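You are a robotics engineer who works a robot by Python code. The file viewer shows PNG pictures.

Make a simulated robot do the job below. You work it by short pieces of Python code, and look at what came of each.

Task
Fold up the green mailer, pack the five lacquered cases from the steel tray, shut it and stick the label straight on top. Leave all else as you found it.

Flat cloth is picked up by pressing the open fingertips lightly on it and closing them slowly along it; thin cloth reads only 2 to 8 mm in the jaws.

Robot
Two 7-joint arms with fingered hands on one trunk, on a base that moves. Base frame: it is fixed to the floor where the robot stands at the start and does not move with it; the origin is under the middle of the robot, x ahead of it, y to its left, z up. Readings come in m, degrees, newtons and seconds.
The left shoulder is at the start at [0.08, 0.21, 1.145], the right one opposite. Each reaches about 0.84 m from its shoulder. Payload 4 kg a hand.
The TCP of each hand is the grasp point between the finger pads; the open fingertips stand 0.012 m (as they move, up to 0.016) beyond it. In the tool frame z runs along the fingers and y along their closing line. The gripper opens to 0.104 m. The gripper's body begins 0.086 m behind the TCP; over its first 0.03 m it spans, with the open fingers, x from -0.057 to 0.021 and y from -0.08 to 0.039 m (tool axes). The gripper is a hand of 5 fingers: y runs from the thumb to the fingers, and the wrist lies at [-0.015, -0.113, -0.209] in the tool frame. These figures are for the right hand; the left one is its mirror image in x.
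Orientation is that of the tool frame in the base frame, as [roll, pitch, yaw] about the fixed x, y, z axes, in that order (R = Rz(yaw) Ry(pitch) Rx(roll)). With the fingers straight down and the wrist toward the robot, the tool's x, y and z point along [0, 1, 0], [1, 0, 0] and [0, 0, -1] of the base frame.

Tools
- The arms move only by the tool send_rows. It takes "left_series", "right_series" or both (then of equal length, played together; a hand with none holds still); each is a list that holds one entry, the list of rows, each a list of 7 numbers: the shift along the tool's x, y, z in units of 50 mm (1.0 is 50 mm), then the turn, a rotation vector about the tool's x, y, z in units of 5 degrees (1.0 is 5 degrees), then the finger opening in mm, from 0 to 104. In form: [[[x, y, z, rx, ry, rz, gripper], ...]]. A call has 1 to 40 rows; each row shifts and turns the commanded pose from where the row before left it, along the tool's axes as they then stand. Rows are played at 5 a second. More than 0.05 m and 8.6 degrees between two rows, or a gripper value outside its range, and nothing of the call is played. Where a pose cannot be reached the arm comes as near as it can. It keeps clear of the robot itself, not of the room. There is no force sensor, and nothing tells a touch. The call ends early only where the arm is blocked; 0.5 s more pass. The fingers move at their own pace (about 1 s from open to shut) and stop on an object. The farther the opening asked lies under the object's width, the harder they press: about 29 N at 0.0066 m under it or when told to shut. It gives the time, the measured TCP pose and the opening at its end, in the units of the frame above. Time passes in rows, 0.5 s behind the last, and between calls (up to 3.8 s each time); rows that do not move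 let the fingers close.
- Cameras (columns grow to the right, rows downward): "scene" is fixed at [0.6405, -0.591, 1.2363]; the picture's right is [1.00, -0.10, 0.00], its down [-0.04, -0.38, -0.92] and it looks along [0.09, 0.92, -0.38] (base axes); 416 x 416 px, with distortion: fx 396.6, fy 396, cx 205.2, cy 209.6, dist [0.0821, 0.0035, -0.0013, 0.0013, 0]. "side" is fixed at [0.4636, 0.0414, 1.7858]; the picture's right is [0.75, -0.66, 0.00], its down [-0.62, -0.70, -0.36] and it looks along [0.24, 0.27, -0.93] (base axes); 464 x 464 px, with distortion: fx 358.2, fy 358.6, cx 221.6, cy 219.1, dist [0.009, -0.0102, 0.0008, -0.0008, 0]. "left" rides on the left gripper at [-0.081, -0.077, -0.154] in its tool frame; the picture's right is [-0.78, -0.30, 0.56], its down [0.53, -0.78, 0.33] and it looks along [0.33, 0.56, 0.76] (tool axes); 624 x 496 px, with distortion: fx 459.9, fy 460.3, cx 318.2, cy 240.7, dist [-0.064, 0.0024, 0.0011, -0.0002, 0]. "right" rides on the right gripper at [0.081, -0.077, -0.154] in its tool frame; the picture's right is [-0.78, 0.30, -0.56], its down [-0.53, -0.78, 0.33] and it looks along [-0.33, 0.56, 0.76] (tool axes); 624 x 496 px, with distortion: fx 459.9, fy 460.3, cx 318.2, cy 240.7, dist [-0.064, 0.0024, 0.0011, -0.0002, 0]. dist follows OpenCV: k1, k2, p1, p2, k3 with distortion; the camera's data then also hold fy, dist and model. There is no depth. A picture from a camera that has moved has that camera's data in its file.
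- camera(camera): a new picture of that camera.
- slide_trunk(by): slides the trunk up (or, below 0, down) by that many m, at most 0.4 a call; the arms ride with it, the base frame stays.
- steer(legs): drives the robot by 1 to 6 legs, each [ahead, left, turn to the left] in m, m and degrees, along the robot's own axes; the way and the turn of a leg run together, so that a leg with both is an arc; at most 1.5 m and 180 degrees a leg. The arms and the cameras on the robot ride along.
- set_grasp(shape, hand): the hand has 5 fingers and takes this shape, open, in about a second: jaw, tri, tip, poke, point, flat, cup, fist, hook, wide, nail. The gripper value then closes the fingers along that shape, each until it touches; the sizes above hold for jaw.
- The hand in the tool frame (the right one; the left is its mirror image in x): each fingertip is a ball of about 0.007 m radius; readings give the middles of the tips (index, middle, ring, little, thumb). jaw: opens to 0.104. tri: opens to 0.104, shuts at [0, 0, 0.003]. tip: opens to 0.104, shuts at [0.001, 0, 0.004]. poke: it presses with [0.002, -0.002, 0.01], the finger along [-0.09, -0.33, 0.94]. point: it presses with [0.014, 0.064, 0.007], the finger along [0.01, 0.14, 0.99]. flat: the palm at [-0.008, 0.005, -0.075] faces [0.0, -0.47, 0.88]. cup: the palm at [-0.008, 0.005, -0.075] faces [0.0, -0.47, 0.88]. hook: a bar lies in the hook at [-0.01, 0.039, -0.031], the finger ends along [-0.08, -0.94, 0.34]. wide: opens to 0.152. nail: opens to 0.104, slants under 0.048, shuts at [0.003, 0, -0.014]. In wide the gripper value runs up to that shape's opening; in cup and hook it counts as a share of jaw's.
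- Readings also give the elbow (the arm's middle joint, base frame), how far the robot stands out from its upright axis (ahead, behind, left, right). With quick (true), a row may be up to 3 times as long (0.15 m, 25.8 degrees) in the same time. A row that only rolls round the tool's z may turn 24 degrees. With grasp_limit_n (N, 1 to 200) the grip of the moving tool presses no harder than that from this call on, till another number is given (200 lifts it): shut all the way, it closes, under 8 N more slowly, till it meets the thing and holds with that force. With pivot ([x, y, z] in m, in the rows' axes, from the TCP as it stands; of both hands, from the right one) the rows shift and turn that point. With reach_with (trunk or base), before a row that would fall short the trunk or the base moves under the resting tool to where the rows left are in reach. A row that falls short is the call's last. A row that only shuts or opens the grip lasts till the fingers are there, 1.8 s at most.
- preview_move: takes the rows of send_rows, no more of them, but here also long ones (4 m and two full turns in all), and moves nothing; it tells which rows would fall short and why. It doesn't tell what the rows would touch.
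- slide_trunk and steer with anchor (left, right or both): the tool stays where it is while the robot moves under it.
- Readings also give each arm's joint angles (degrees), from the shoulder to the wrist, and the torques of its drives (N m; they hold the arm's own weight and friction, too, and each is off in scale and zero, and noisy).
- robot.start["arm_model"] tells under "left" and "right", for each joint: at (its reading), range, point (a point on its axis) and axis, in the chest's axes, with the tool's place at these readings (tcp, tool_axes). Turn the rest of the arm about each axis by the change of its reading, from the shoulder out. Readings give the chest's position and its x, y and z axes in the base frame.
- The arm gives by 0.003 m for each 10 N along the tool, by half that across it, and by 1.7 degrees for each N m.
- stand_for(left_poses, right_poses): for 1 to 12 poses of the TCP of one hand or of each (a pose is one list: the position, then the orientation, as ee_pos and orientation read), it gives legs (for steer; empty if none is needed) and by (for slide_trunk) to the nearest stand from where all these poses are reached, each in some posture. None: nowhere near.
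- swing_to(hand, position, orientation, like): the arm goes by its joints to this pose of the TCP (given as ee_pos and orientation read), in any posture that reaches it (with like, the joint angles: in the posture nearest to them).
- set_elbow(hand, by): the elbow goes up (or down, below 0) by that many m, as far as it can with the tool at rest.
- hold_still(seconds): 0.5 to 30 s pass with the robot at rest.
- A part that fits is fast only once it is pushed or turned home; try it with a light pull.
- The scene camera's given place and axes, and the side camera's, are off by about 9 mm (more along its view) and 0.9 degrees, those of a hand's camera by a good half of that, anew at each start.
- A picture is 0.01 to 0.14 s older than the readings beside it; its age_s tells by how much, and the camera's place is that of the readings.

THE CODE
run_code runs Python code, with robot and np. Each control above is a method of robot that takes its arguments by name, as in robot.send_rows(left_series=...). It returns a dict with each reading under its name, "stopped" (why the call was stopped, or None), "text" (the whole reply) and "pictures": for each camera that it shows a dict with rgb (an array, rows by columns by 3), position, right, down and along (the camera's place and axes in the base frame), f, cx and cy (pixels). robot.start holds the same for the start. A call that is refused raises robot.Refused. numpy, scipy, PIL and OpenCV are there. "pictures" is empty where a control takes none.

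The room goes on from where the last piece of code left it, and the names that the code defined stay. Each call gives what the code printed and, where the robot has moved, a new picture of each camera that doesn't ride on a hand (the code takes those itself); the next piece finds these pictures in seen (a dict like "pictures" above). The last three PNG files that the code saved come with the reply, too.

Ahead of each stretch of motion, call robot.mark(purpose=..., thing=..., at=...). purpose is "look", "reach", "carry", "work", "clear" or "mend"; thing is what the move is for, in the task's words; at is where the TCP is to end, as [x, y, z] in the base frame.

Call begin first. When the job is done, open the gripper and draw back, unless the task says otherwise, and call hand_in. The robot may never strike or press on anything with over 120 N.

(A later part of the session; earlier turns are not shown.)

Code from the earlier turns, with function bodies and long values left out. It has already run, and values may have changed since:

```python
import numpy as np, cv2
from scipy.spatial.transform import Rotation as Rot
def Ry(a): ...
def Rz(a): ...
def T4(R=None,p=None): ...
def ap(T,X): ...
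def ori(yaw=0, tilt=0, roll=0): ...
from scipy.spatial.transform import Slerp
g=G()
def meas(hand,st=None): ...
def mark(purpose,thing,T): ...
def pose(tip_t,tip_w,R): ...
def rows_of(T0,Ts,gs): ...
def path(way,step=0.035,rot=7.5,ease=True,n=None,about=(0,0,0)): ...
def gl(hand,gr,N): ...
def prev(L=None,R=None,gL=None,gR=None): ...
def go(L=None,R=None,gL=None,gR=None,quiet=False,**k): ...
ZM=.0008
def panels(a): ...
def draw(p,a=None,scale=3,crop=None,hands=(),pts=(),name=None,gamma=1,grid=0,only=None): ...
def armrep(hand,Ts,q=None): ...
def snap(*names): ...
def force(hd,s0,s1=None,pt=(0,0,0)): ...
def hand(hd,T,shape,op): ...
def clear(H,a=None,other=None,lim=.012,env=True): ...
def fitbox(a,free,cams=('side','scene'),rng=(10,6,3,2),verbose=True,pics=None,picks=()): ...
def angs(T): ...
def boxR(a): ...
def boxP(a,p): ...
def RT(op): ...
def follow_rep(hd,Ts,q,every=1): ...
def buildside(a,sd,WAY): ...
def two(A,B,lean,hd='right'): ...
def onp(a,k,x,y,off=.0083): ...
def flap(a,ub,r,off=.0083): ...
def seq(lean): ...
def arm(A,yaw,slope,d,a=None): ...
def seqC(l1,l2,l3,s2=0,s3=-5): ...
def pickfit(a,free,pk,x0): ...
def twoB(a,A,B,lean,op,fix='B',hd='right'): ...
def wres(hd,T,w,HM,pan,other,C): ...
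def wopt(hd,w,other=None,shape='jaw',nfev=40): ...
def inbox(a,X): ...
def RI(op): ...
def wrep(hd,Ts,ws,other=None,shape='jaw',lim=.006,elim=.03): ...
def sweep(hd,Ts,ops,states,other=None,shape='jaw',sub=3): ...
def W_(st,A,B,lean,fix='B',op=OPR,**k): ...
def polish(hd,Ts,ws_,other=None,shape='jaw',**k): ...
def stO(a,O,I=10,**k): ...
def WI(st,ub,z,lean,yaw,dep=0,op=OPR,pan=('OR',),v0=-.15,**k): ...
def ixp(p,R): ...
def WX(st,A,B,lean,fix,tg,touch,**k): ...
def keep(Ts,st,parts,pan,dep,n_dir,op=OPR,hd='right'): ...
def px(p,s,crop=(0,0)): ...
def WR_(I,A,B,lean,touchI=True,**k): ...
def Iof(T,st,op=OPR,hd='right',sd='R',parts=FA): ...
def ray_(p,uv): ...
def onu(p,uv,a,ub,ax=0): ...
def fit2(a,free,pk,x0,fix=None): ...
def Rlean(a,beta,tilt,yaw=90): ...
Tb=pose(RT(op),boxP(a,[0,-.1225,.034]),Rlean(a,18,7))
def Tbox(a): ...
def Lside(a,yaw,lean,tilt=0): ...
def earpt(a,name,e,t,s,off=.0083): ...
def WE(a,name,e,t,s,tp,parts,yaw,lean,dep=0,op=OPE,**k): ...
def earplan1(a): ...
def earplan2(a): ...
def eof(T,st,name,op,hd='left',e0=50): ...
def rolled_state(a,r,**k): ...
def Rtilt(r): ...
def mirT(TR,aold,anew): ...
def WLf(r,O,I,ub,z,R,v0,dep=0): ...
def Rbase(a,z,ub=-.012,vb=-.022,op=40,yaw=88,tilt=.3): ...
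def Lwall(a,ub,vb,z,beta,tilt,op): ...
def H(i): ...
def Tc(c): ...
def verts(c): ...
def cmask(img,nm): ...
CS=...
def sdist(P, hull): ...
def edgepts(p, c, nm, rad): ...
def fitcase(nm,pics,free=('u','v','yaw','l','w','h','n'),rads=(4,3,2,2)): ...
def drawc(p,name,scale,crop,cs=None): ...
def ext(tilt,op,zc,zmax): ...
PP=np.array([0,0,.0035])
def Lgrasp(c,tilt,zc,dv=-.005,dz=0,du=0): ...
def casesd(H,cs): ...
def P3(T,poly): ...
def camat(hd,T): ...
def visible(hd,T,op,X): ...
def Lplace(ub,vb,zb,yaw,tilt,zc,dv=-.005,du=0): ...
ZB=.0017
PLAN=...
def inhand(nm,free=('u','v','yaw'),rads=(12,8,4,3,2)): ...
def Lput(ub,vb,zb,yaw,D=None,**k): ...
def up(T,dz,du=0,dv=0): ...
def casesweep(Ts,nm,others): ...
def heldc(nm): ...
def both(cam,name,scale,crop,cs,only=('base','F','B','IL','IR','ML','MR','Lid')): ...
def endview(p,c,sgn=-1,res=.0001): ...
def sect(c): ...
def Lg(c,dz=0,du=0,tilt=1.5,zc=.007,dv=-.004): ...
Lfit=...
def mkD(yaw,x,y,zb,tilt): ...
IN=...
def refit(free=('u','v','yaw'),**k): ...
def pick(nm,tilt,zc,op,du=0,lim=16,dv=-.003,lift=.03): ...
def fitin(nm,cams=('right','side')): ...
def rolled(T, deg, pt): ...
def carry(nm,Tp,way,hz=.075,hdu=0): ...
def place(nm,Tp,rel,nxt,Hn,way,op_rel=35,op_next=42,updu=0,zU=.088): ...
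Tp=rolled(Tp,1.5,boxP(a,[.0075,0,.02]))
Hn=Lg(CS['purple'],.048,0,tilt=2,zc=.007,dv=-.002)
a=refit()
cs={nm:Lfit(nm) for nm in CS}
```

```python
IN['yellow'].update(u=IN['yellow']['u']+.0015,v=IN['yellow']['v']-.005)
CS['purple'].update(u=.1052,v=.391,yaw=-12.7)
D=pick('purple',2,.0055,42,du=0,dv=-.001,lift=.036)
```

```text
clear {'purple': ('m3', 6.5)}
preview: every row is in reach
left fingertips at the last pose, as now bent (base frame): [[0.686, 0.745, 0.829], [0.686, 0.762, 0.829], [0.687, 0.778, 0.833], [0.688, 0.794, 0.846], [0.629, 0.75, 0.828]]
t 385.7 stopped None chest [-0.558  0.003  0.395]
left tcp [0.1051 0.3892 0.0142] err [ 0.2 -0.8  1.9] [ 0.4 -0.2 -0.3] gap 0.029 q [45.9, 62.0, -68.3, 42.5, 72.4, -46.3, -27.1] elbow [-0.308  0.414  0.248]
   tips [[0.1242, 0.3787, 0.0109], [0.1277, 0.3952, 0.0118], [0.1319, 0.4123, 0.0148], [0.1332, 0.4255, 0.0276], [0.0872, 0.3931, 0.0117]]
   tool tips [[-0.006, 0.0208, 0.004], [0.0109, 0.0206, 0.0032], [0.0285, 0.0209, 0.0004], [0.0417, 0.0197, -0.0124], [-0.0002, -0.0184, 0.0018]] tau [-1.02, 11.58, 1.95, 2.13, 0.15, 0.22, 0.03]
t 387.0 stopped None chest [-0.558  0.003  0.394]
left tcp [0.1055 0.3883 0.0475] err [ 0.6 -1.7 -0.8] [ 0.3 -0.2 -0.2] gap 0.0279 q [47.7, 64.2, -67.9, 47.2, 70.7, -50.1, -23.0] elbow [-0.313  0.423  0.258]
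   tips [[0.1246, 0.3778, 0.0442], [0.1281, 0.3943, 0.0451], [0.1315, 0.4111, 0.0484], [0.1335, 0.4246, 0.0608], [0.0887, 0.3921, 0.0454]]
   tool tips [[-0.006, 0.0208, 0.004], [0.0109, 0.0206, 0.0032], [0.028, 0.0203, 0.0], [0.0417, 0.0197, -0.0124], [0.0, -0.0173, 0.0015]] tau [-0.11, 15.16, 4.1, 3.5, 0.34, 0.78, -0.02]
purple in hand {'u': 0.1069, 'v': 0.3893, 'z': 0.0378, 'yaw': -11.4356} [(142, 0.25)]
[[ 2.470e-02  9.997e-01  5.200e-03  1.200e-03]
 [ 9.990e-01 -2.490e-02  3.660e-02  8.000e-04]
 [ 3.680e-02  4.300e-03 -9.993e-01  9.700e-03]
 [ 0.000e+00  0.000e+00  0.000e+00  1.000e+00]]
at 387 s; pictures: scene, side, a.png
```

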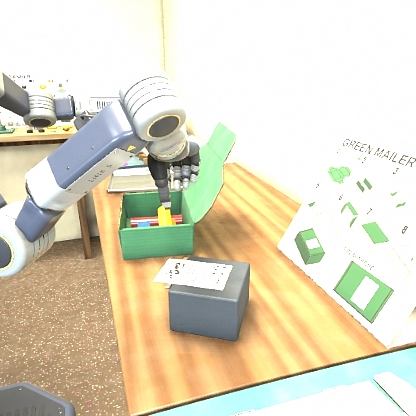

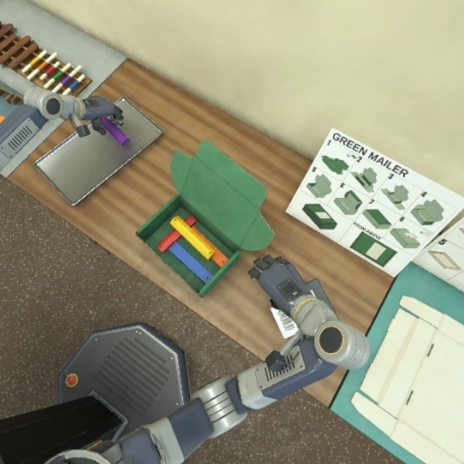

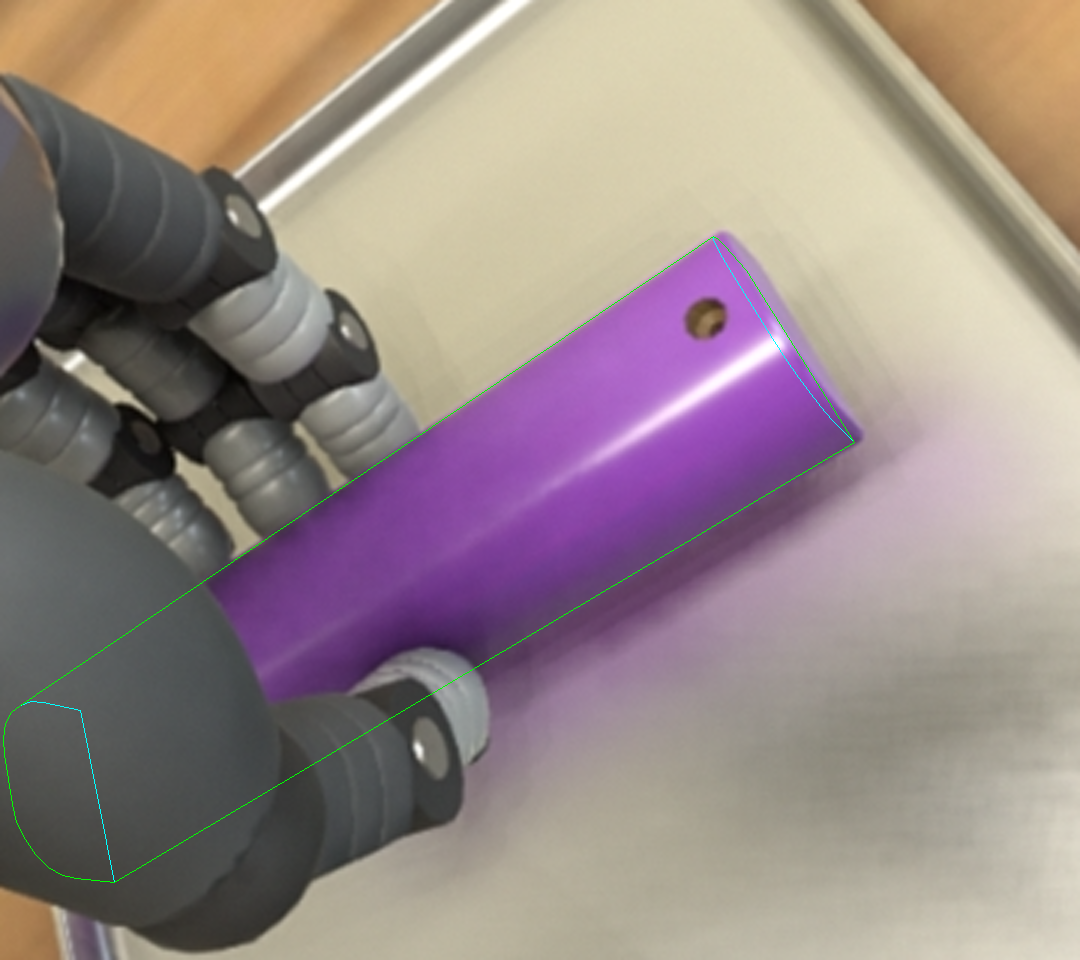

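```python
g.D=mkD(1.3,.0012,.0012,.011,2)
print(inbox(a,[IN['blue']['u'],IN['blue']['v'],0]),inbox(a,[IN['yellow']['u'],IN['yellow']['v'],0]))
for ub in(-.029,-.031):
    Tp=Lput(ub,-.03,ZB+.0187+.0012,0); Tr=up(Tp,0,-.001)
    print(ub,clear(hand('left',Tp,'jaw',27.5),a,lim=.008,env=False),casesd(hand('left',Tp,'jaw',27.5),IN),clear(hand('left',Tr,'jaw',35),a,lim=.008,env=False),casesd(hand('left',Tr,'jaw',35),IN))
Tp=Lput(-.030,-.028,ZB+.0187+.0012,0)
carry('purple',Tp,[[.05,.32,.08],[-.025,.215,.104],[-.075,.07,.106]],hz=.06,hdu=.003)
```

```text
[-0.02937406 -0.03004309  0.        ] [0.0242333  0.01526569 0.        ]
-0.029 {'F': ('t2', 4.3)} {'blue': ('i3', 3.2), 'yellow': ('m3', 3.7)} {'F': ('t2', 1.3)} {'blue': ('i3', 4.9), 'yellow': ('m3', 2.5)}
-0.031 {'F': ('t2', 2.3)} {'blue': ('i3', 2.4), 'yellow': ('m2', 5.0)} {'F': ('t2', -0.6)} {'blue': ('i3', 3.7), 'yellow': ('m3', 3.7)}
16
case {}
case {'blue': ('case', 1.2, 5), 'red': ('case', 11.0, 5)}
{'tray': ('t3', 16.7, 0)}
preview: every row is in reach
left fingertips at the last pose, as now bent (base frame): [[0.586, 0.278, 0.849], [0.585, 0.295, 0.85], [0.583, 0.312, 0.853], [0.581, 0.326, 0.865], [0.547, 0.281, 0.849]]
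t 391.3 stopped None chest [-0.558  0.002  0.393]
left tcp [-0.0894 -0.0464  0.0918] err [-1.2 -1.8 -0.8] [-0.1 -0.1  0.1] gap 0.0266 q [11.3, 54.7, -79.2, 98.0, 19.2, -87.6, 65.7] elbow [-0.247  0.277  0.217]
   tips [[-0.072, -0.056, 0.0888], [-0.0666, -0.0395, 0.088], [-0.0639, -0.0235, 0.0915], [-0.0632, -0.0086, 0.1048], [-0.1082, -0.0434, 0.0894]]
   tool tips [[-0.0064, 0.0187, 0.0037], [0.0108, 0.0211, 0.0046], [0.027, 0.0211, 0.001], [0.0417, 0.0197, -0.0124], [-0.0003, -0.0191, 0.0017]] tau [0.09, 9.52, 4.06, 3.63, -0.81, 0.45, 0.0]
at 391 s; pictures: scene, side, a.png, b.png
```

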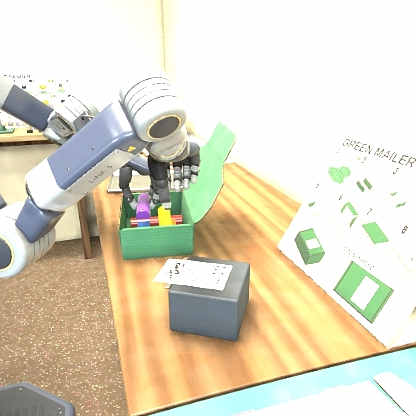

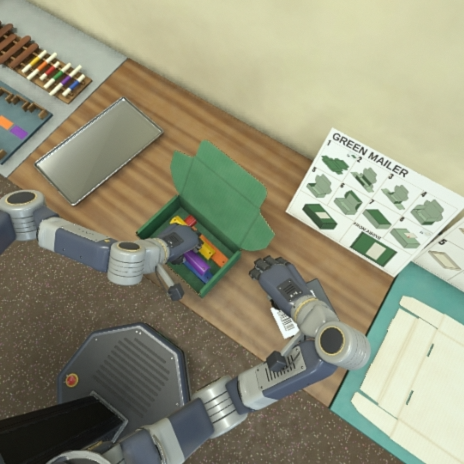

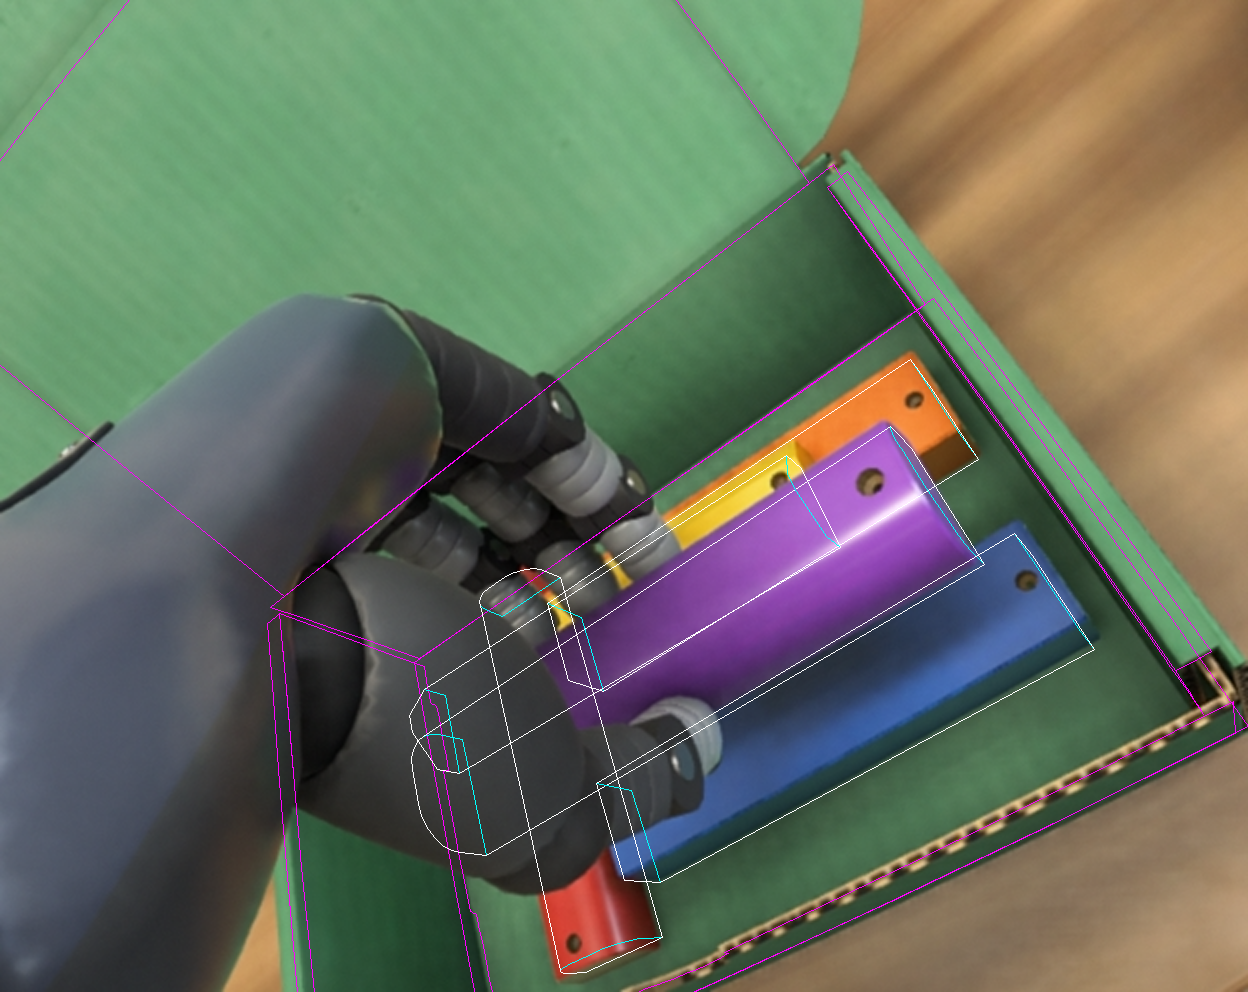

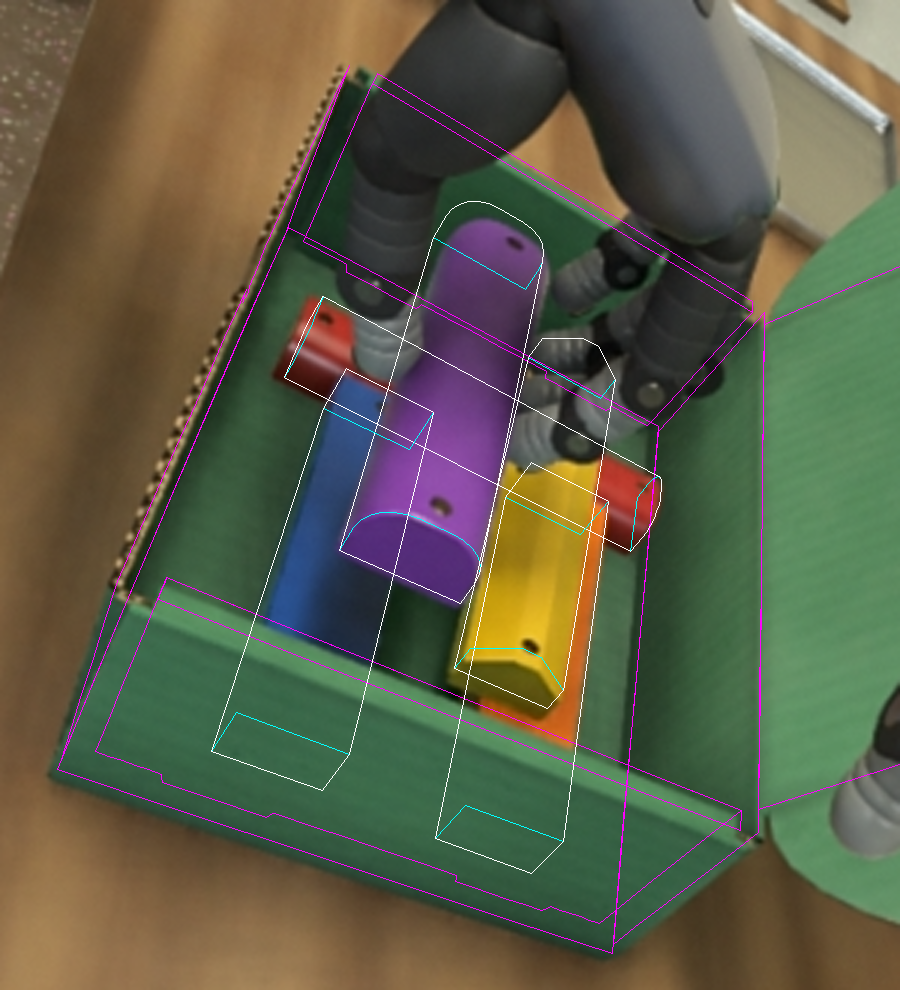

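```python
def ppt(st,k,x,y,n=0): return ap(panels(st)[k][0],[x,y,ZM-n])
def Ltuck(st,tau,d=.042,v=-.004,n=0): return pose(PP,ppt(st,'Tuck',.2885+d,v,n),boxR(st)@ori(0,tau))
def Hflap(hd,st,psi,lamh,s=.106,d=.042,n=0,roll=0):
    sg=1 if hd=='left' else -1; l=np.radians(lamh); p=np.radians(psi); en=np.array([np.sin(l),0,-np.cos(l)]); ev=np.array([0,sg,0.])
    z=-(ev*np.cos(p)-en*np.sin(p)); y=en*np.cos(p)+ev*np.sin(p); R=np.stack([np.cross(y,z),y,z],1)@Rz(roll*sg)
    return pose(PP,ppt(st,'DL' if hd=='left' else 'DR',.144+s,sg*(.1075+d),n),boxR(st)@R)
def brief(c): return {k:v for k,v in c.items()}
print('tuck')
TK=[(0,0),(15,4),(35,14),(60,28),(85,44),(105,57),(125,70)]
for ph,tau in TK:
    st=dict(a,Tuck=ph); T=Ltuck(st,tau); print(ph,tau,T[:3,3].round(3),clear(hand('left',T,'jaw',3),st,lim=.012,env=False),{k:v for k,v in casesd(hand('left',T,'jaw',3),IN).items()})
print('flaps')
FL=[(0,15,63,63),(20,24,63,63),(45,38,66,65),(70,50,76,70),(92,60,92,77),(99,63,105,82),(99,63,118,87),(97,62,130,90),(87,58,131,90)]
for ph,psi,lam,lamh in FL:
    st=dict(a,Tuck=63,DL=ph,DR=ph,Lid=lam-a['B']); TL=Hflap('left',st,psi,lamh); TR=Hflap('right',st,psi,lamh)
    HL_=hand('left',TL,'jaw',3); HR_=hand('right',TR,'jaw',3)
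    print(ph,psi,lam,lamh,angs(TL),angs(TR),'L',clear(HL_,st,HR_,lim=.012),'R env',clear(HR_,lim=.03))
```

```text
tuck
0 0 [ 0.104 -0.049  0.24 ] {'Tuck': ('l3', -4.6)} {}
15 4 [ 0.094 -0.048  0.243] {'Tuck': ('l3', -1.0)} {}
35 14 [ 0.079 -0.045  0.244] {'Tuck': ('i3', 0.8)} {}
60 28 [ 0.061 -0.043  0.237] {'Tuck': ('i3', 0.7)} {}
85 44 [ 0.048 -0.041  0.223] {'Tuck': ('i3', 0.4)} {}
105 57 [ 0.042 -0.04   0.209] {'Tuck': ('i3', 0.0)} {}
125 70 [ 0.041 -0.04   0.194] {'Tuck': ('i3', -0.5)} {}
flaps
0 15 63 63 (81, -75, -63) (-99, -75, 63) L {'DL': ('l3', -0.7)} R env {}
20 24 63 63 (81, -66, -63) (-99, -66, 63) L {'DL': ('m3', 0.8)} R env {}
45 38 66 65 (81, -52, -65) (-99, -52, 65) L {'DL': ('m3', 0.5)} R env {}
70 50 76 70 (81, -40, -70) (-99, -40, 70) L {'DL': ('m3', -0.3)} R env {}
92 60 92 77 (81, -30, -77) (-99, -30, 77) L {'DL': ('i3', -0.9)} R env {}
99 63 105 82 (81, -27, -82) (-99, -27, 82) L {'DL': ('t3', -1.5)} R env {}
99 63 118 87 (81, -27, -87) (-99, -27, 87) L {'DL': ('i3', -1.6)} R env {}
solution.py:74: UserWarning: Gimbal lock detected. Setting third angle to zero since it is not possible to uniquely determine all angles.
97 62 130 90 (53, 0, -90) (-71, 0, 90) L {'eFL': ('l3', 8.2), 'OL': ('l3', 4.7), 'ML': ('l3', 4.7), 'IL': ('l3', 7.7), 'DL': ('i3', -1.4)} R env {}
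87 58 131 90 (49, 0, -90) (-67, 0, 90) L {'eFL': ('l3', 10.6), 'OL': ('l3', 7.1), 'ML': ('l3', 7.1), 'DL': ('m3', -1.0)} R env {}
at 391 s; pictures: none, as the robot has not moved
```

```python
def prevlong(L=None,R=None):
    out=[]
    for hd,Ts in (('left',L),('right',R)):
        if not Ts: continue
        rows=rows_of(g.cmd[hd],Ts,[40]*len(Ts)); r=robot.preview_move(**{hd+'_series':[rows]}); print(hd,len(Ts),r['text'].split('\n')[0][:420]); out.append('short' not in r['text'])
    return all(out)
def rot_between(A,B): return round(float(np.degrees(Rot.from_matrix(A[:3,:3]@B[:3,:3].T).magnitude())))
Tp=Lput(-.028,-.028,ZB+.0187+.0012,0)
st0=dict(a,Tuck=0); st63=dict(a,Tuck=63)
TKs=[Ltuck(dict(a,Tuck=ph),tau) for ph,tau in TK]
A_seq=[Tp,up(Tp,.08),T4(ori(a['yaw'],3),[.0,-.04,.22]),Ltuck(st0,0,d=.095),TKs[0]]+TKs[1:]+[Ltuck(dict(a,Tuck=63),58),Ltuck(st63,58,d=.085,v=.03)]
def flapT(hd,i,**k):
    ph,psi,lam,lamh=FL[i]; return Hflap(hd,dict(a,Tuck=63,DL=ph,DR=ph,Lid=lam-a['B']),psi,lamh,**k)
Lpre=flapT('left',0,d=.09); Rpre=flapT('right',0,d=.09)
print(rot_between(A_seq[-1],Lpre),rot_between(g.cmd['right'],Rpre))
m=path([A_seq[-1],Lpre],n=3,ease=False)
B_seq=[T4(m[0][:3,:3],[.04,.13,.26]),T4(m[1][:3,:3],[.07,.2,.21]),Lpre]+[flapT('left',i) for i in range(len(FL))]
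def Lcorner(st,dt,dl,v=0.0,nt=0,nl=0):
    Pt=ppt(st,'Tuck',.2885+dt,v,.0083+nt); Pf=ppt(st,'Lid',.2885-dl,v,.0083+nl); D=Pf-Pt; op=np.linalg.norm(D)*1e3-15
    Db=boxR(st).T@D; tau=np.degrees(np.arctan2(Db[2],Db[0]))+np.degrees(.0015/np.linalg.norm(D))
    return pose(RT(op),Pt,boxR(st)@ori(0,tau)),op,tau
def stl(th,ph,D=86): return dict(a,Tuck=ph,DL=D,DR=D,Lid=180-th-a['B'])
C_seq=[]
for th,ph in((50,63),(40,74),(35,84),(30,95),(26,101),(19,101)):
    T,op,tau=Lcorner(stl(th,ph),.04,.025); C_seq.append(T); print(th,ph,round(op),round(tau),T[:3,3].round(3),clear(hand('left',T,'jaw',op),stl(th,ph),lim=.008,env=False))
print(rot_between(B_seq[-1],C_seq[0]))
ok=prevlong(L=A_seq+B_seq+path([B_seq[-1],up(C_seq[0],.03)],n=3,ease=False)+C_seq)
def Rback(st,tilt=15,lean=12,op=60,z=.052,v=.02,yaw=90,gap=0):
    R=boxR(st)@Ry(lean)@ori(yaw,tilt); return pose(RI(op),ppt(st,'B',.0748+z,v,.0083+gap),R)
for lean in(10,15,20):
    T=Rback(stl(40,74),lean=lean); print(lean,angs(T),clear(hand('right',T,'jaw',60),stl(50,63),hand('left',C_seq[0],'jaw',58),lim=.012),clear(hand('right',T,'jaw',60),lim=.04))
R_seq=path([g.cmd['right'],Rpre],n=3,ease=False)+[flapT('right',i) for i in range(len(FL))]
Tb=Rback(stl(50,63),lean=15); print(rot_between(R_seq[-1],Tb)); m=path([R_seq[-1],Tb],n=3,ease=False)
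prevlong(R=R_seq+[T4(m[0][:3,:3],[-.1,-.2,.13]),T4(m[1][:3,:3],[.02,-.2,.1]),Tb])
print(rows_of.__name__, armrep('left',A_seq+B_seq), armrep('right',R_seq))
```

```text
109 128
50 63 50 -10 [-0.079 -0.017  0.176] {'Lid': ('i3', 0.6), 'Tuck': ('t3', -0.2)}
40 74 48 7 [-0.095 -0.015  0.154] {'Lid': ('i3', 0.6), 'Tuck': ('t3', -0.2)}
35 84 45 18 [-0.1   -0.014  0.14 ] {'Lid': ('i3', 0.6), 'Tuck': ('t3', -0.3)}
30 95 42 30 [-0.103 -0.013  0.126] {'Lid': ('m3', 0.6), 'Tuck': ('t3', -0.3)}
26 101 40 38 [-0.105 -0.013  0.116] {'Lid': ('i3', 0.6), 'Tuck': ('t3', -0.3)}
19 101 40 45 [-0.11  -0.012  0.1  ] {'F': ('t3', 7.5), 'Lid': ('i3', 0.6), 'Tuck': ('t3', -0.3)}
108
Traceback (most recent call last):
  File "code237", line 27, in <module>
    ok=prevlong(L=A_seq+B_seq+path([B_seq[-1],up(C_seq[0],.03)],n=3,ease=False)+C_seq)
  File "code237", line 5, in prevlong
    rows=rows_of(g.cmd[hd],Ts,[40]*len(Ts)); r=robot.preview_move(**{hd+'_series':[rows]}); print(hd,len(Ts),r['text'].split('\n')[0][:420]); out.append('short' not in r['text'])
                                               ~~~~~~~~~~~~~~~~~~^^^^^^^^^^^^^^^^^^^^^^^^^
Refused: the rows must be a list of 1 to 40 entries
at 391 s; pictures: none, as the robot has not moved
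```

```python
def lerpT(A,B,t):
    return T4(Slerp([0,1],Rot.from_matrix([A[:3,:3],B[:3,:3]]))(t).as_matrix(),A[:3,3]*(1-t)+B[:3,3]*t)
def withp(T,p): return T4(T[:3,:3],p)
B_seq=[withp(lerpT(A_seq[-1],Lpre,.33),[.04,.13,.26]),withp(lerpT(A_seq[-1],Lpre,.67),[.07,.2,.21]),Lpre]+[flapT('left',i) for i in range(len(FL))]
ok=prevlong(L=A_seq+B_seq+[withp(lerpT(B_seq[-1],C_seq[0],.4),[-.13,.14,.17]),withp(lerpT(B_seq[-1],C_seq[0],.8),[-.1,.06,.22])]+C_seq)
def Rback(st,tilt=15,lean=12,op=60,z=.052,v=.02,yaw=90,gap=0):
    R=boxR(st)@Ry(lean)@ori(yaw,tilt); return pose(RI(op),ppt(st,'B',.0748+z,v,.0083+gap),R)
for lean in(10,15,20):
    T=Rback(stl(40,74),lean=lean); print(lean,angs(T),clear(hand('right',T,'jaw',60),stl(50,63),hand('left',C_seq[0],'jaw',58),lim=.012),clear(hand('right',T,'jaw',60),lim=.04))
R_seq=[lerpT(g.cmd['right'],Rpre,t) for t in(.25,.5,.75,1)]+[flapT('right',i) for i in range(len(FL))]
Tb=Rback(stl(50,63),lean=15); print(rot_between(R_seq[-1],Tb))
prevlong(R=R_seq+[withp(lerpT(R_seq[-1],Tb,.33),[-.1,-.2,.13]),withp(lerpT(R_seq[-1],Tb,.67),[.02,-.2,.1]),Tb])
armrep('left',A_seq+B_seq); armrep('right',R_seq)
```

```text
left 33 left hand would fall short: row 24, 25, 27, 28, 29, 30, 31, 32 (row 24: joint 7 at its end (1 is at the shoulder); short by 0.017 m and 2.0 degrees; another posture of the arm reaches the last pose; with reach_with the robot looks for a place from which the rows are in reach)
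10 (81, 15, 10) {'B': ('i3', 0.6), 'Lid': ('i2', 1.8)} {'table': ('t3', 25.9)}
15 (81, 15, 15) {'B': ('i3', 0.6), 'Lid': ('i2', 3.2)} {'table': ('t3', 25.7)}
20 (81, 15, 20) {'B': ('t3', 0.4), 'Lid': ('i2', 4.6)} {'table': ('t3', 25.7)}
143
right 16 right hand would fall short: row 12, 13, 14, 15, 16 (row 12: joint 7 at its end (1 is at the shoulder); short by 0.026 m and 4.0 degrees; another posture of the arm reaches the last pose; with reach_with the robot looks for a place from which the rows are in reach)
left rows 25 maxerr 0.0 minmargin 23.8 q end [ 32. -23. -35. 102. -29.   7. 106.] elbow [-0.6   0.15  0.12] min elbow z 0.095
right rows 13 maxerr 0.0217 minmargin 0.0 q end [-104.   59.  142.  104.  -70.   36.  117.] elbow [-0.55  0.04  0.25] min elbow z 0.158
at 391 s; pictures: scene, side
```

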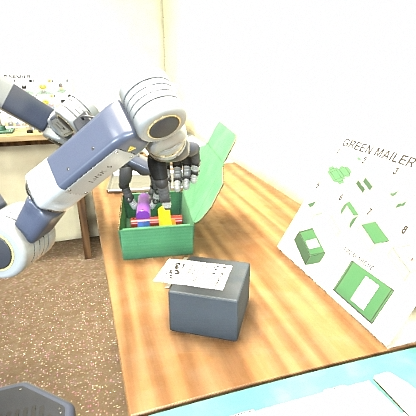

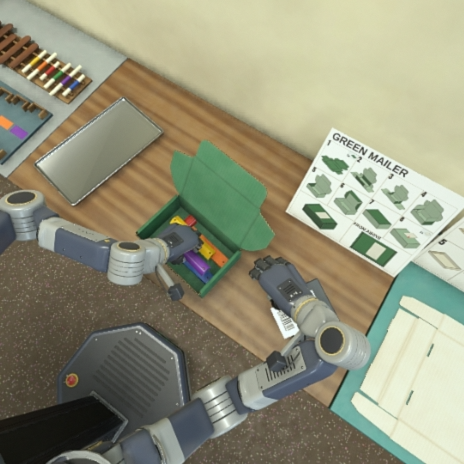

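```python
def mkFL(psiE,lamhE,rollE):
    out=[]
    for ph,fp,lam,fl in((0,0,63,0),(20,.19,63,0),(45,.48,66,.07),(70,.73,76,.25),(92,.94,92,.5),(99,1,105,.7),(99,1,118,.9),(97,1,130,1)):
        out.append((ph,15+(psiE-15)*fp,lam,63+(lamhE-63)*fl,rollE*(fp+fl)/2))
    return out
def flapP(hd,f,**k): return Hflap(hd,dict(a,Tuck=63,DL=f[0],DR=f[0],Lid=f[2]-a['B']),f[1],f[3],roll=f[4],**k)
def short(hd,Ts):
    r=robot.preview_move(**{hd+'_series':[rows_of(g.cmd[hd],Ts,[40]*len(Ts))]}); t=r['text'].split('\n')[0]
    return 'ok' if 'short' not in t else t[t.index('row'):][:60]
Lhead=A_seq+B_seq[:3]; Rhead=R_seq[:4]
for psiE,lamhE,rollE in((62,75,0),(55,90,0),(55,75,0),(55,63,0),(62,80,15),(62,80,-15),(55,80,15),(55,80,-15),(50,80,0)):
    F_=mkFL(psiE,lamhE,rollE); f=F_[-1]; st=dict(a,Tuck=63,DL=f[0],DR=f[0],Lid=f[2]-a['B']); T=flapP('left',f)
    nf=-panels(st)['DL'][0][:3,2]; mis=np.degrees(np.arccos(nf@T[:3,1]))
    print(psiE,lamhE,rollE,'mis',round(mis),short('left',Lhead+[flapP('left',f) for f in F_]),'|',short('right',Rhead+[flapP('right',f) for f in F_]),clear(hand('left',T,'jaw',5),st,lim=.008,env=False))
```

```text
62 75 0 mis 32 ok | ok {'DL': ('i3', -0.6)}
55 90 0 mis 41 ok | row 12 (row 12: joint 7 at its end (1 is at the shoulder); s {'OL': ('l3', 5.2), 'ML': ('l3', 5.2), 'DL': ('t3', -2.4)}
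55 75 0 mis 39 ok | ok {'OL': ('l3', 7.9), 'ML': ('l3', 7.9), 'DL': ('t3', -1.7)}
55 63 0 mis 38 ok | ok {'DL': ('t3', -1.3)}
62 80 15 mis 38 ok | ok {'DL': ('i3', -2.4)}
62 80 -15 mis 33 ok | ok {'eFL': ('l3', 7.7), 'OL': ('l3', 4.3), 'ML': ('l3', 4.3), 'IL': ('l3', 5.6), 'DL': ('m3', -1.5)}
55 80 15 mis 44 ok | ok {'DL': ('t3', -3.1)}
55 80 -15 mis 40 ok | ok {'eFL': ('l3', 7.6), 'OL': ('l3', 4.5), 'ML': ('l3', 4.5), 'IL': ('l3', 5.5), 'DL': ('m3', -2.0)}
50 80 0 mis 45 ok | ok {'OL': ('l3', 6.6), 'ML': ('l3', 6.6), 'DL': ('t3', -3.2)}
at 391 s; pictures: scene, side
```

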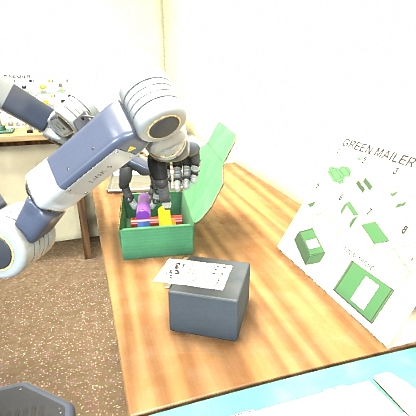

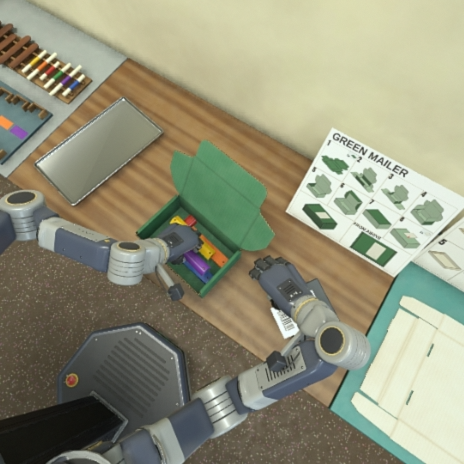

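```python
F_=mkFL(63,72,0); F_.append((87,60,130,72,0))
LF=[flapP('left',f) for f in F_]; RF=[flapP('right',f) for f in F_]
for f,TL,TR in zip(F_,LF,RF):
    st=dict(a,Tuck=68,DL=f[0],DR=f[0],Lid=f[2]-a['B']); print(np.round(f),clear(hand('left',TL,'jaw',5),st,hand('right',TR,'jaw',5),lim=.015))
Lb=LF[-1]@T4(None,[0,0,-.04]); Rb=RF[-1]@T4(None,[0,0,-.04])
print(short('left',Lhead+LF+[Lb,withp(lerpT(Lb,C_seq[0],.4),[-.13,.12,.2]),withp(lerpT(Lb,C_seq[0],.8),[-.1,.04,.22])]+C_seq))
print(short('right',Rhead+RF+[Rb,withp(lerpT(Rb,Tb,.33),[-.1,-.22,.14]),withp(lerpT(Rb,Tb,.67),[.02,-.2,.11]),Tb]))
print(rot_between(Lb,C_seq[0]),rot_between(Rb,Tb))
```

```text
[ 0. 15. 63. 63.  0.] {'DL': ('l3', 0.2)}
[20. 24. 63. 63.  0.] {'DL': ('m3', 1.8)}
[45. 38. 66. 64.  0.] {'DL': ('m3', 1.3)}
[70. 50. 76. 65.  0.] {'DL': ('m3', 0.3)}
[92. 60. 92. 68.  0.] {'DL': ('i3', -0.0)}
[ 99.  63. 105.  69.   0.] {'DL': ('i3', -0.8)}
[ 99.  63. 118.  71.   0.] {'DL': ('i3', -0.8)}
[ 97.  63. 130.  72.   0.] {'Tuck': ('t0', 10.8), 'eFL': ('l3', 12.6), 'OL': ('l3', 9.3), 'ML': ('l3', 9.3), 'IL': ('l3', 11.9), 'DL': ('i3', -0.5)}
[ 87  60 130  72   0] {'Tuck': ('t2', 14.2), 'OL': ('l3', 12.1), 'ML': ('l3', 12.1), 'DL': ('m3', -0.1)}
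ok
row 16, 17 (row 16: joint 1 at its end (1 is at the shoulder
101 149
at 391 s; pictures: scene, side
```

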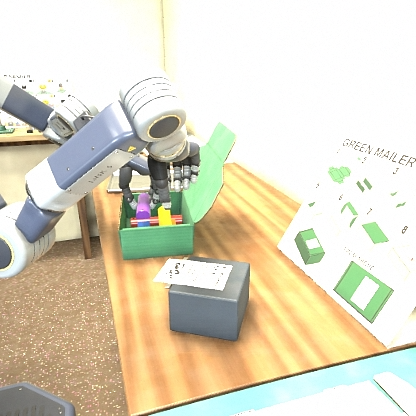

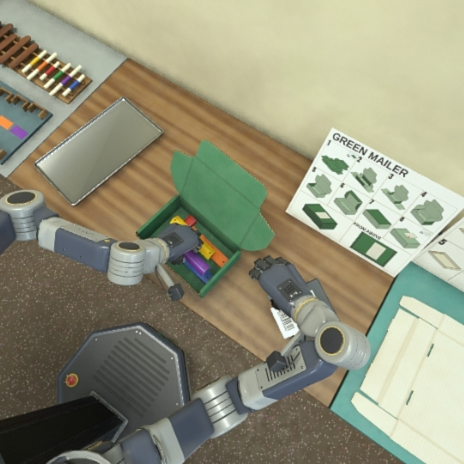

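```python
Tp=Lput(-.028,-.028,ZB+.0187+.0014,0); Tr=up(Tp,.0005,-.0005)
dn=path([g.cmd['left'],up(Tp,.03,.002),up(Tp,.008),Tp],n=6); L1=dn+[Tp,Tr,Tr]; g1=[12]*7+[31,35]
Tk0=Ltuck(st0,0); Rk=Tk0[:3,:3]
tr=path([Tr,up(Tr,.014),up(Tr,.034,.002),up(Tr,.065,.006),T4(Rk,boxP(a,[.035,-.016,.21])),T4(Rk,boxP(a,[.11,-.007,.277])),T4(Rk,boxP(a,[.166,-.004,.279])),Tk0],step=.036)
g2=[35]*4+[40,44]
o=sweep('left',tr[2:],gl('left',g2,len(tr))[2:],st0,hand('right',meas('right'),'jaw',40)); print(len(tr))
r=prev(L=L1+tr,gL=g1+g2); assert 'short' not in r['text'] and min([9]+[v[-2] for v in o.values()])>0
mark('carry','purple case',Tp); go(L=L1,gL=g1)
T=Tp@g.D; IN['purple']=dict(CS.pop('purple'),u=T[0,3],v=T[1,3],z=ZB+.0187,yaw=np.degrees(np.arctan2(T[1,0],T[0,0])))
mark('reach','tuck flap of the mailer lid',Tk0); go(L=tr,gL=g2); snap()
a=refit(('u','v','yaw','Lid','Tuck'))
both('right','b.png',2,None,IN,only=('base','F','B','ML','MR','Lid','Tuck','DL','DR')); both('left','a.png',1.5,None,{},only=('Lid','Tuck','DR'))
```

```text
{}
13
preview: every row is in reach
left fingertips at the last pose, as now bent (base frame): [[0.776, 0.317, 1.055], [0.776, 0.334, 1.055], [0.775, 0.35, 1.058], [0.772, 0.365, 1.071], [0.737, 0.32, 1.057]]
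t 393.9 stopped None chest [-0.559  0.001  0.394]
left tcp [-0.0902 -0.0457  0.0327] err [-0.4 -0.8 -0.6] [-0.2 -0.5 -0. ] gap 0.0341 q [13.5, 48.7, -85.4, 93.5, 12.6, -79.6, 67.8] elbow [-0.266  0.285  0.193]
   tips [[-0.0685, -0.0558, 0.0304], [-0.0631, -0.0386, 0.0293], [-0.0613, -0.023, 0.0337], [-0.061, -0.0089, 0.0455], [-0.1127, -0.0415, 0.0283]]
   tool tips [[-0.0061, 0.0229, 0.0033], [0.0117, 0.0252, 0.0045], [0.0274, 0.0245, 0.0], [0.0413, 0.0228, -0.0119], [0.0002, -0.0231, 0.0034]] tau [0.19, 8.54, 3.6, 3.02, -0.63, 0.17, 0.04]
t 397.2 stopped None chest [-0.557  0.001  0.393]
left tcp [ 0.1033 -0.0523  0.239 ] err [-1.1 -3.  -0.6] [ 0.2 -0.2 -0. ] gap 0.0433 q [-4.7, 82.6, -58.3, 50.4, 39.4, -79.3, 38.1] elbow [-0.185  0.204  0.344]
   tips [[0.1314, -0.0621, 0.2345], [0.1333, -0.0461, 0.2348], [0.1365, -0.0302, 0.239], [0.1406, -0.0159, 0.2504], [0.0744, -0.0473, 0.2357]]
   tool tips [[-0.0055, 0.0293, 0.0046], [0.0106, 0.0287, 0.0043], [0.0269, 0.0295, 0.0002], [0.0417, 0.0314, -0.0111], [0.0005, -0.0293, 0.0032]] tau [0.28, 15.93, 3.28, 2.98, -0.64, 0.59, 0.06]
fit {'u': (-55.2, 0.1), 'v': (-22.9, 0.1), 'yaw': (-8.8, 0.1), 'Lid': (-24.5, 0.1), 'Tuck': (-1.2, 0.7)} [('side', 392, 0.52), ('scene', 327, 0.99), ('right', 267, 0.42)]
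at 397 s; pictures: scene, side, b.png, a.png
```

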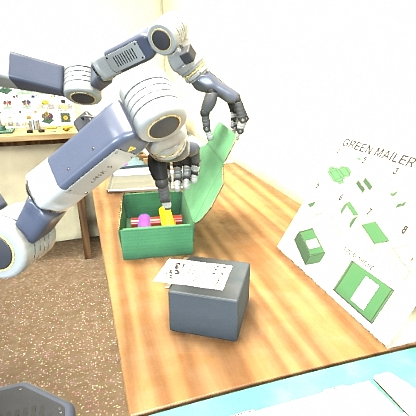

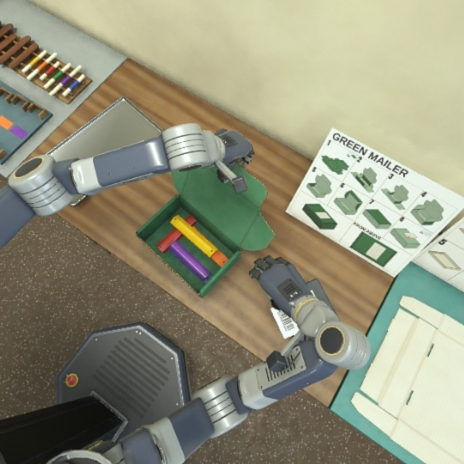

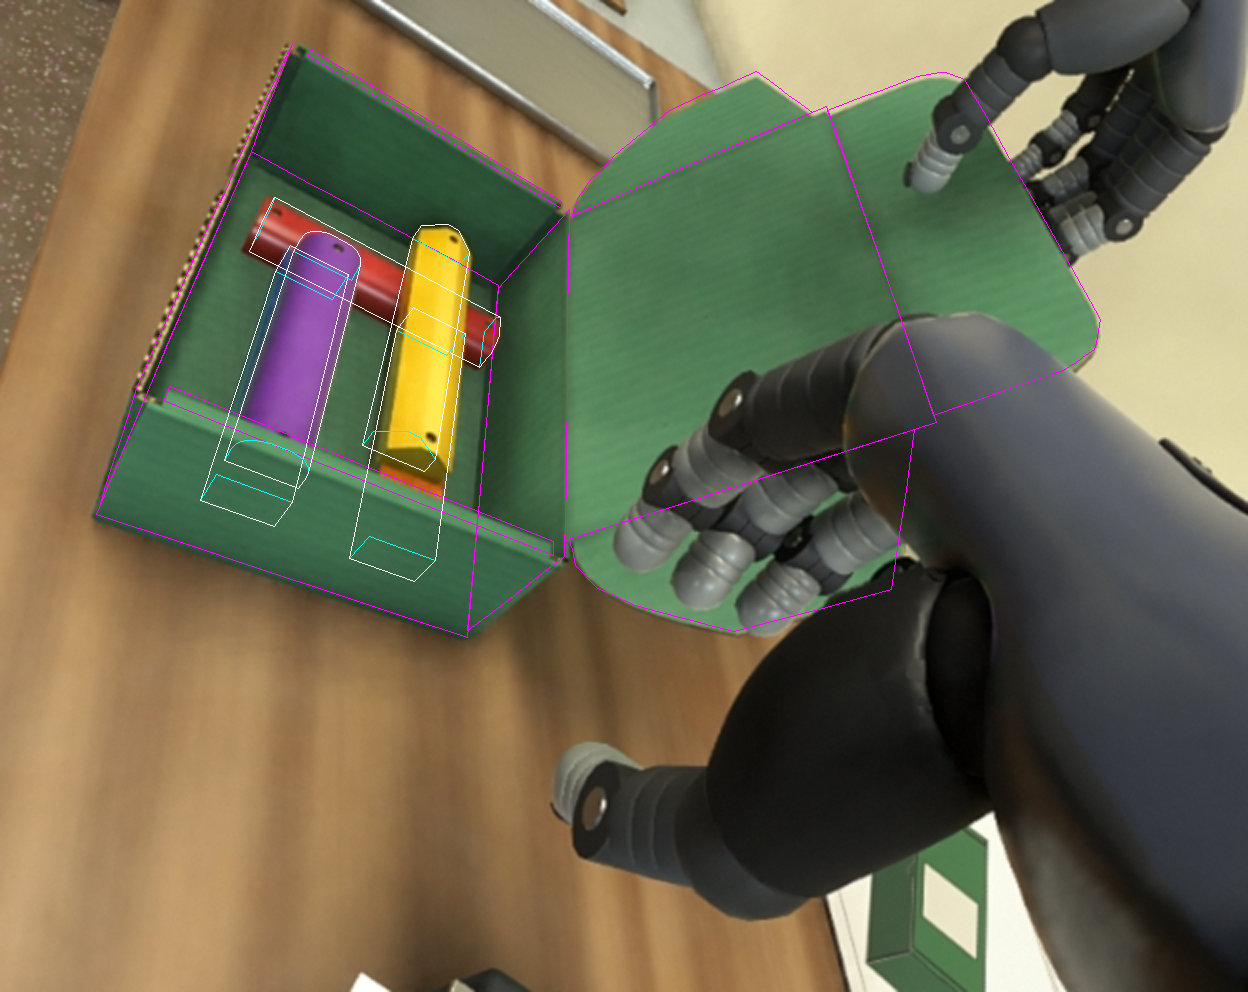

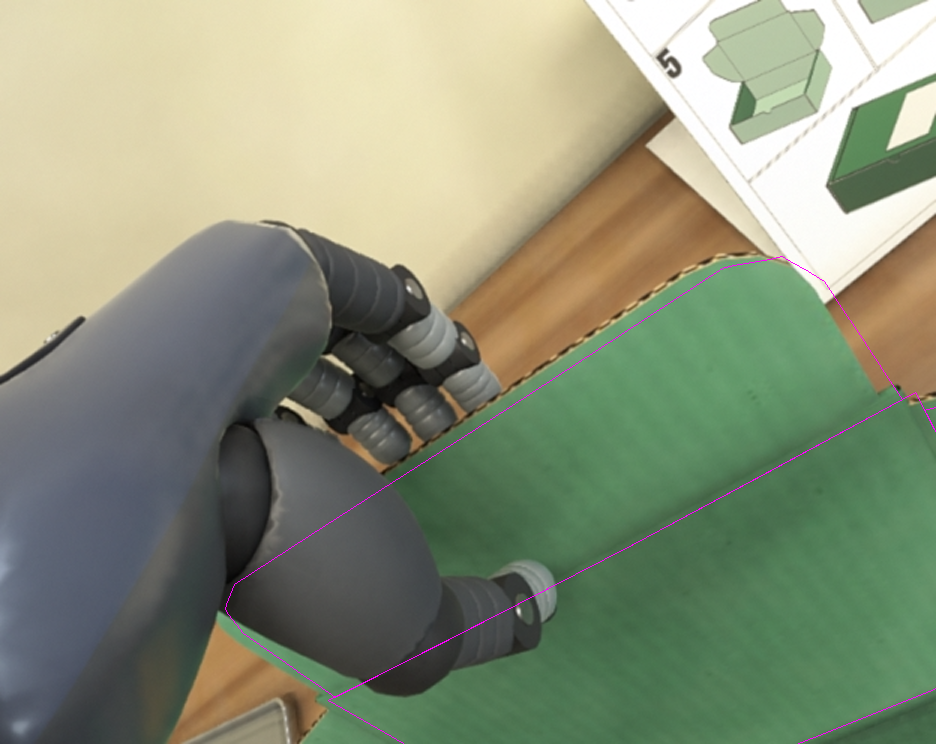

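```python
TKs=[Ltuck(dict(a,Tuck=ph),tau,v=-.003) for ph,tau in TK]
T0=g.cmd['left']
Ls=[lerpT(T0,TKs[0],.5),TKs[0],TKs[0],TKs[0],TKs[0]]+path(TKs,step=.008,rot=5.5,about=PP); gs=[30,16,6,0,0]
print(len(Ls)); r=prev(L=Ls,gL=gs); assert 'short' not in r['text']
s0=g.st
mark('work','tuck flap of the mailer lid',Ls[-1]); go(L=Ls,gL=gs,grasp_limit_n=14); print(force('left',s0)); snap()
a3=fitbox(dict(a,Tuck=122),['u','v','yaw','B','Lid','Tuck'],cams=('side','scene','right'))
draw(g.pics['right'],a3,2,None,name='b.png',only=('base','F','B','ML','MR','Lid','Tuck','DL','DR')); draw(g.pics['scene'],a3,5,(90,90,270,280),name='a.png',only=('B','Lid','Tuck','F'))
```

```text
21
preview: every row is in reach
left fingertips at the last pose, as now bent (base frame): [[0.706, 0.312, 1.04], [0.704, 0.329, 1.04], [0.701, 0.345, 1.042], [0.688, 0.359, 1.048], [0.685, 0.317, 0.986]]
t 403.4 stopped None chest [-0.558  0.001  0.393]
left tcp [ 0.0393 -0.0427  0.1965] err [-1.4 -3.   2.4] [ 0.2 -0.7 -0.3] gap 0.0068 q [18.0, 47.2, -95.3, 83.4, -66.0, -66.3, 107.6] elbow [-0.278  0.298  0.192]
   tips [[0.0455, -0.0497, 0.2052], [0.0489, -0.0341, 0.2069], [0.0482, -0.016, 0.2067], [0.0379, 0.0002, 0.2118], [0.0385, -0.0439, 0.1924]]
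   tool tips [[-0.0059, 0.0106, 0.004], [0.01, 0.0125, 0.0043], [0.0278, 0.011, 0.001], [0.0422, 0.0116, -0.0126], [-0.0014, -0.0041, 0.0008]] tau [-0.01, 6.17, 2.1, 2.05, 0.54, -0.05, 0.02]
(array([-11. ,   7.1,  -6.9]), array([-0.29, -9.76, -1.18, -0.93,  1.18, -0.64, -0.04]))
fit {'u': (-54.4, 0.2), 'v': (-23.4, 0.1), 'yaw': (-8.6, 0.1), 'B': (86.7, 0.4), 'Lid': (-21.8, 0.6), 'Tuck': (117.3, 1.2)} [('side', 330, 0.53), ('scene', 338, 0.99), ('right', 218, 0.48)]
at 403 s; pictures: scene, side, b.png, a.png
```

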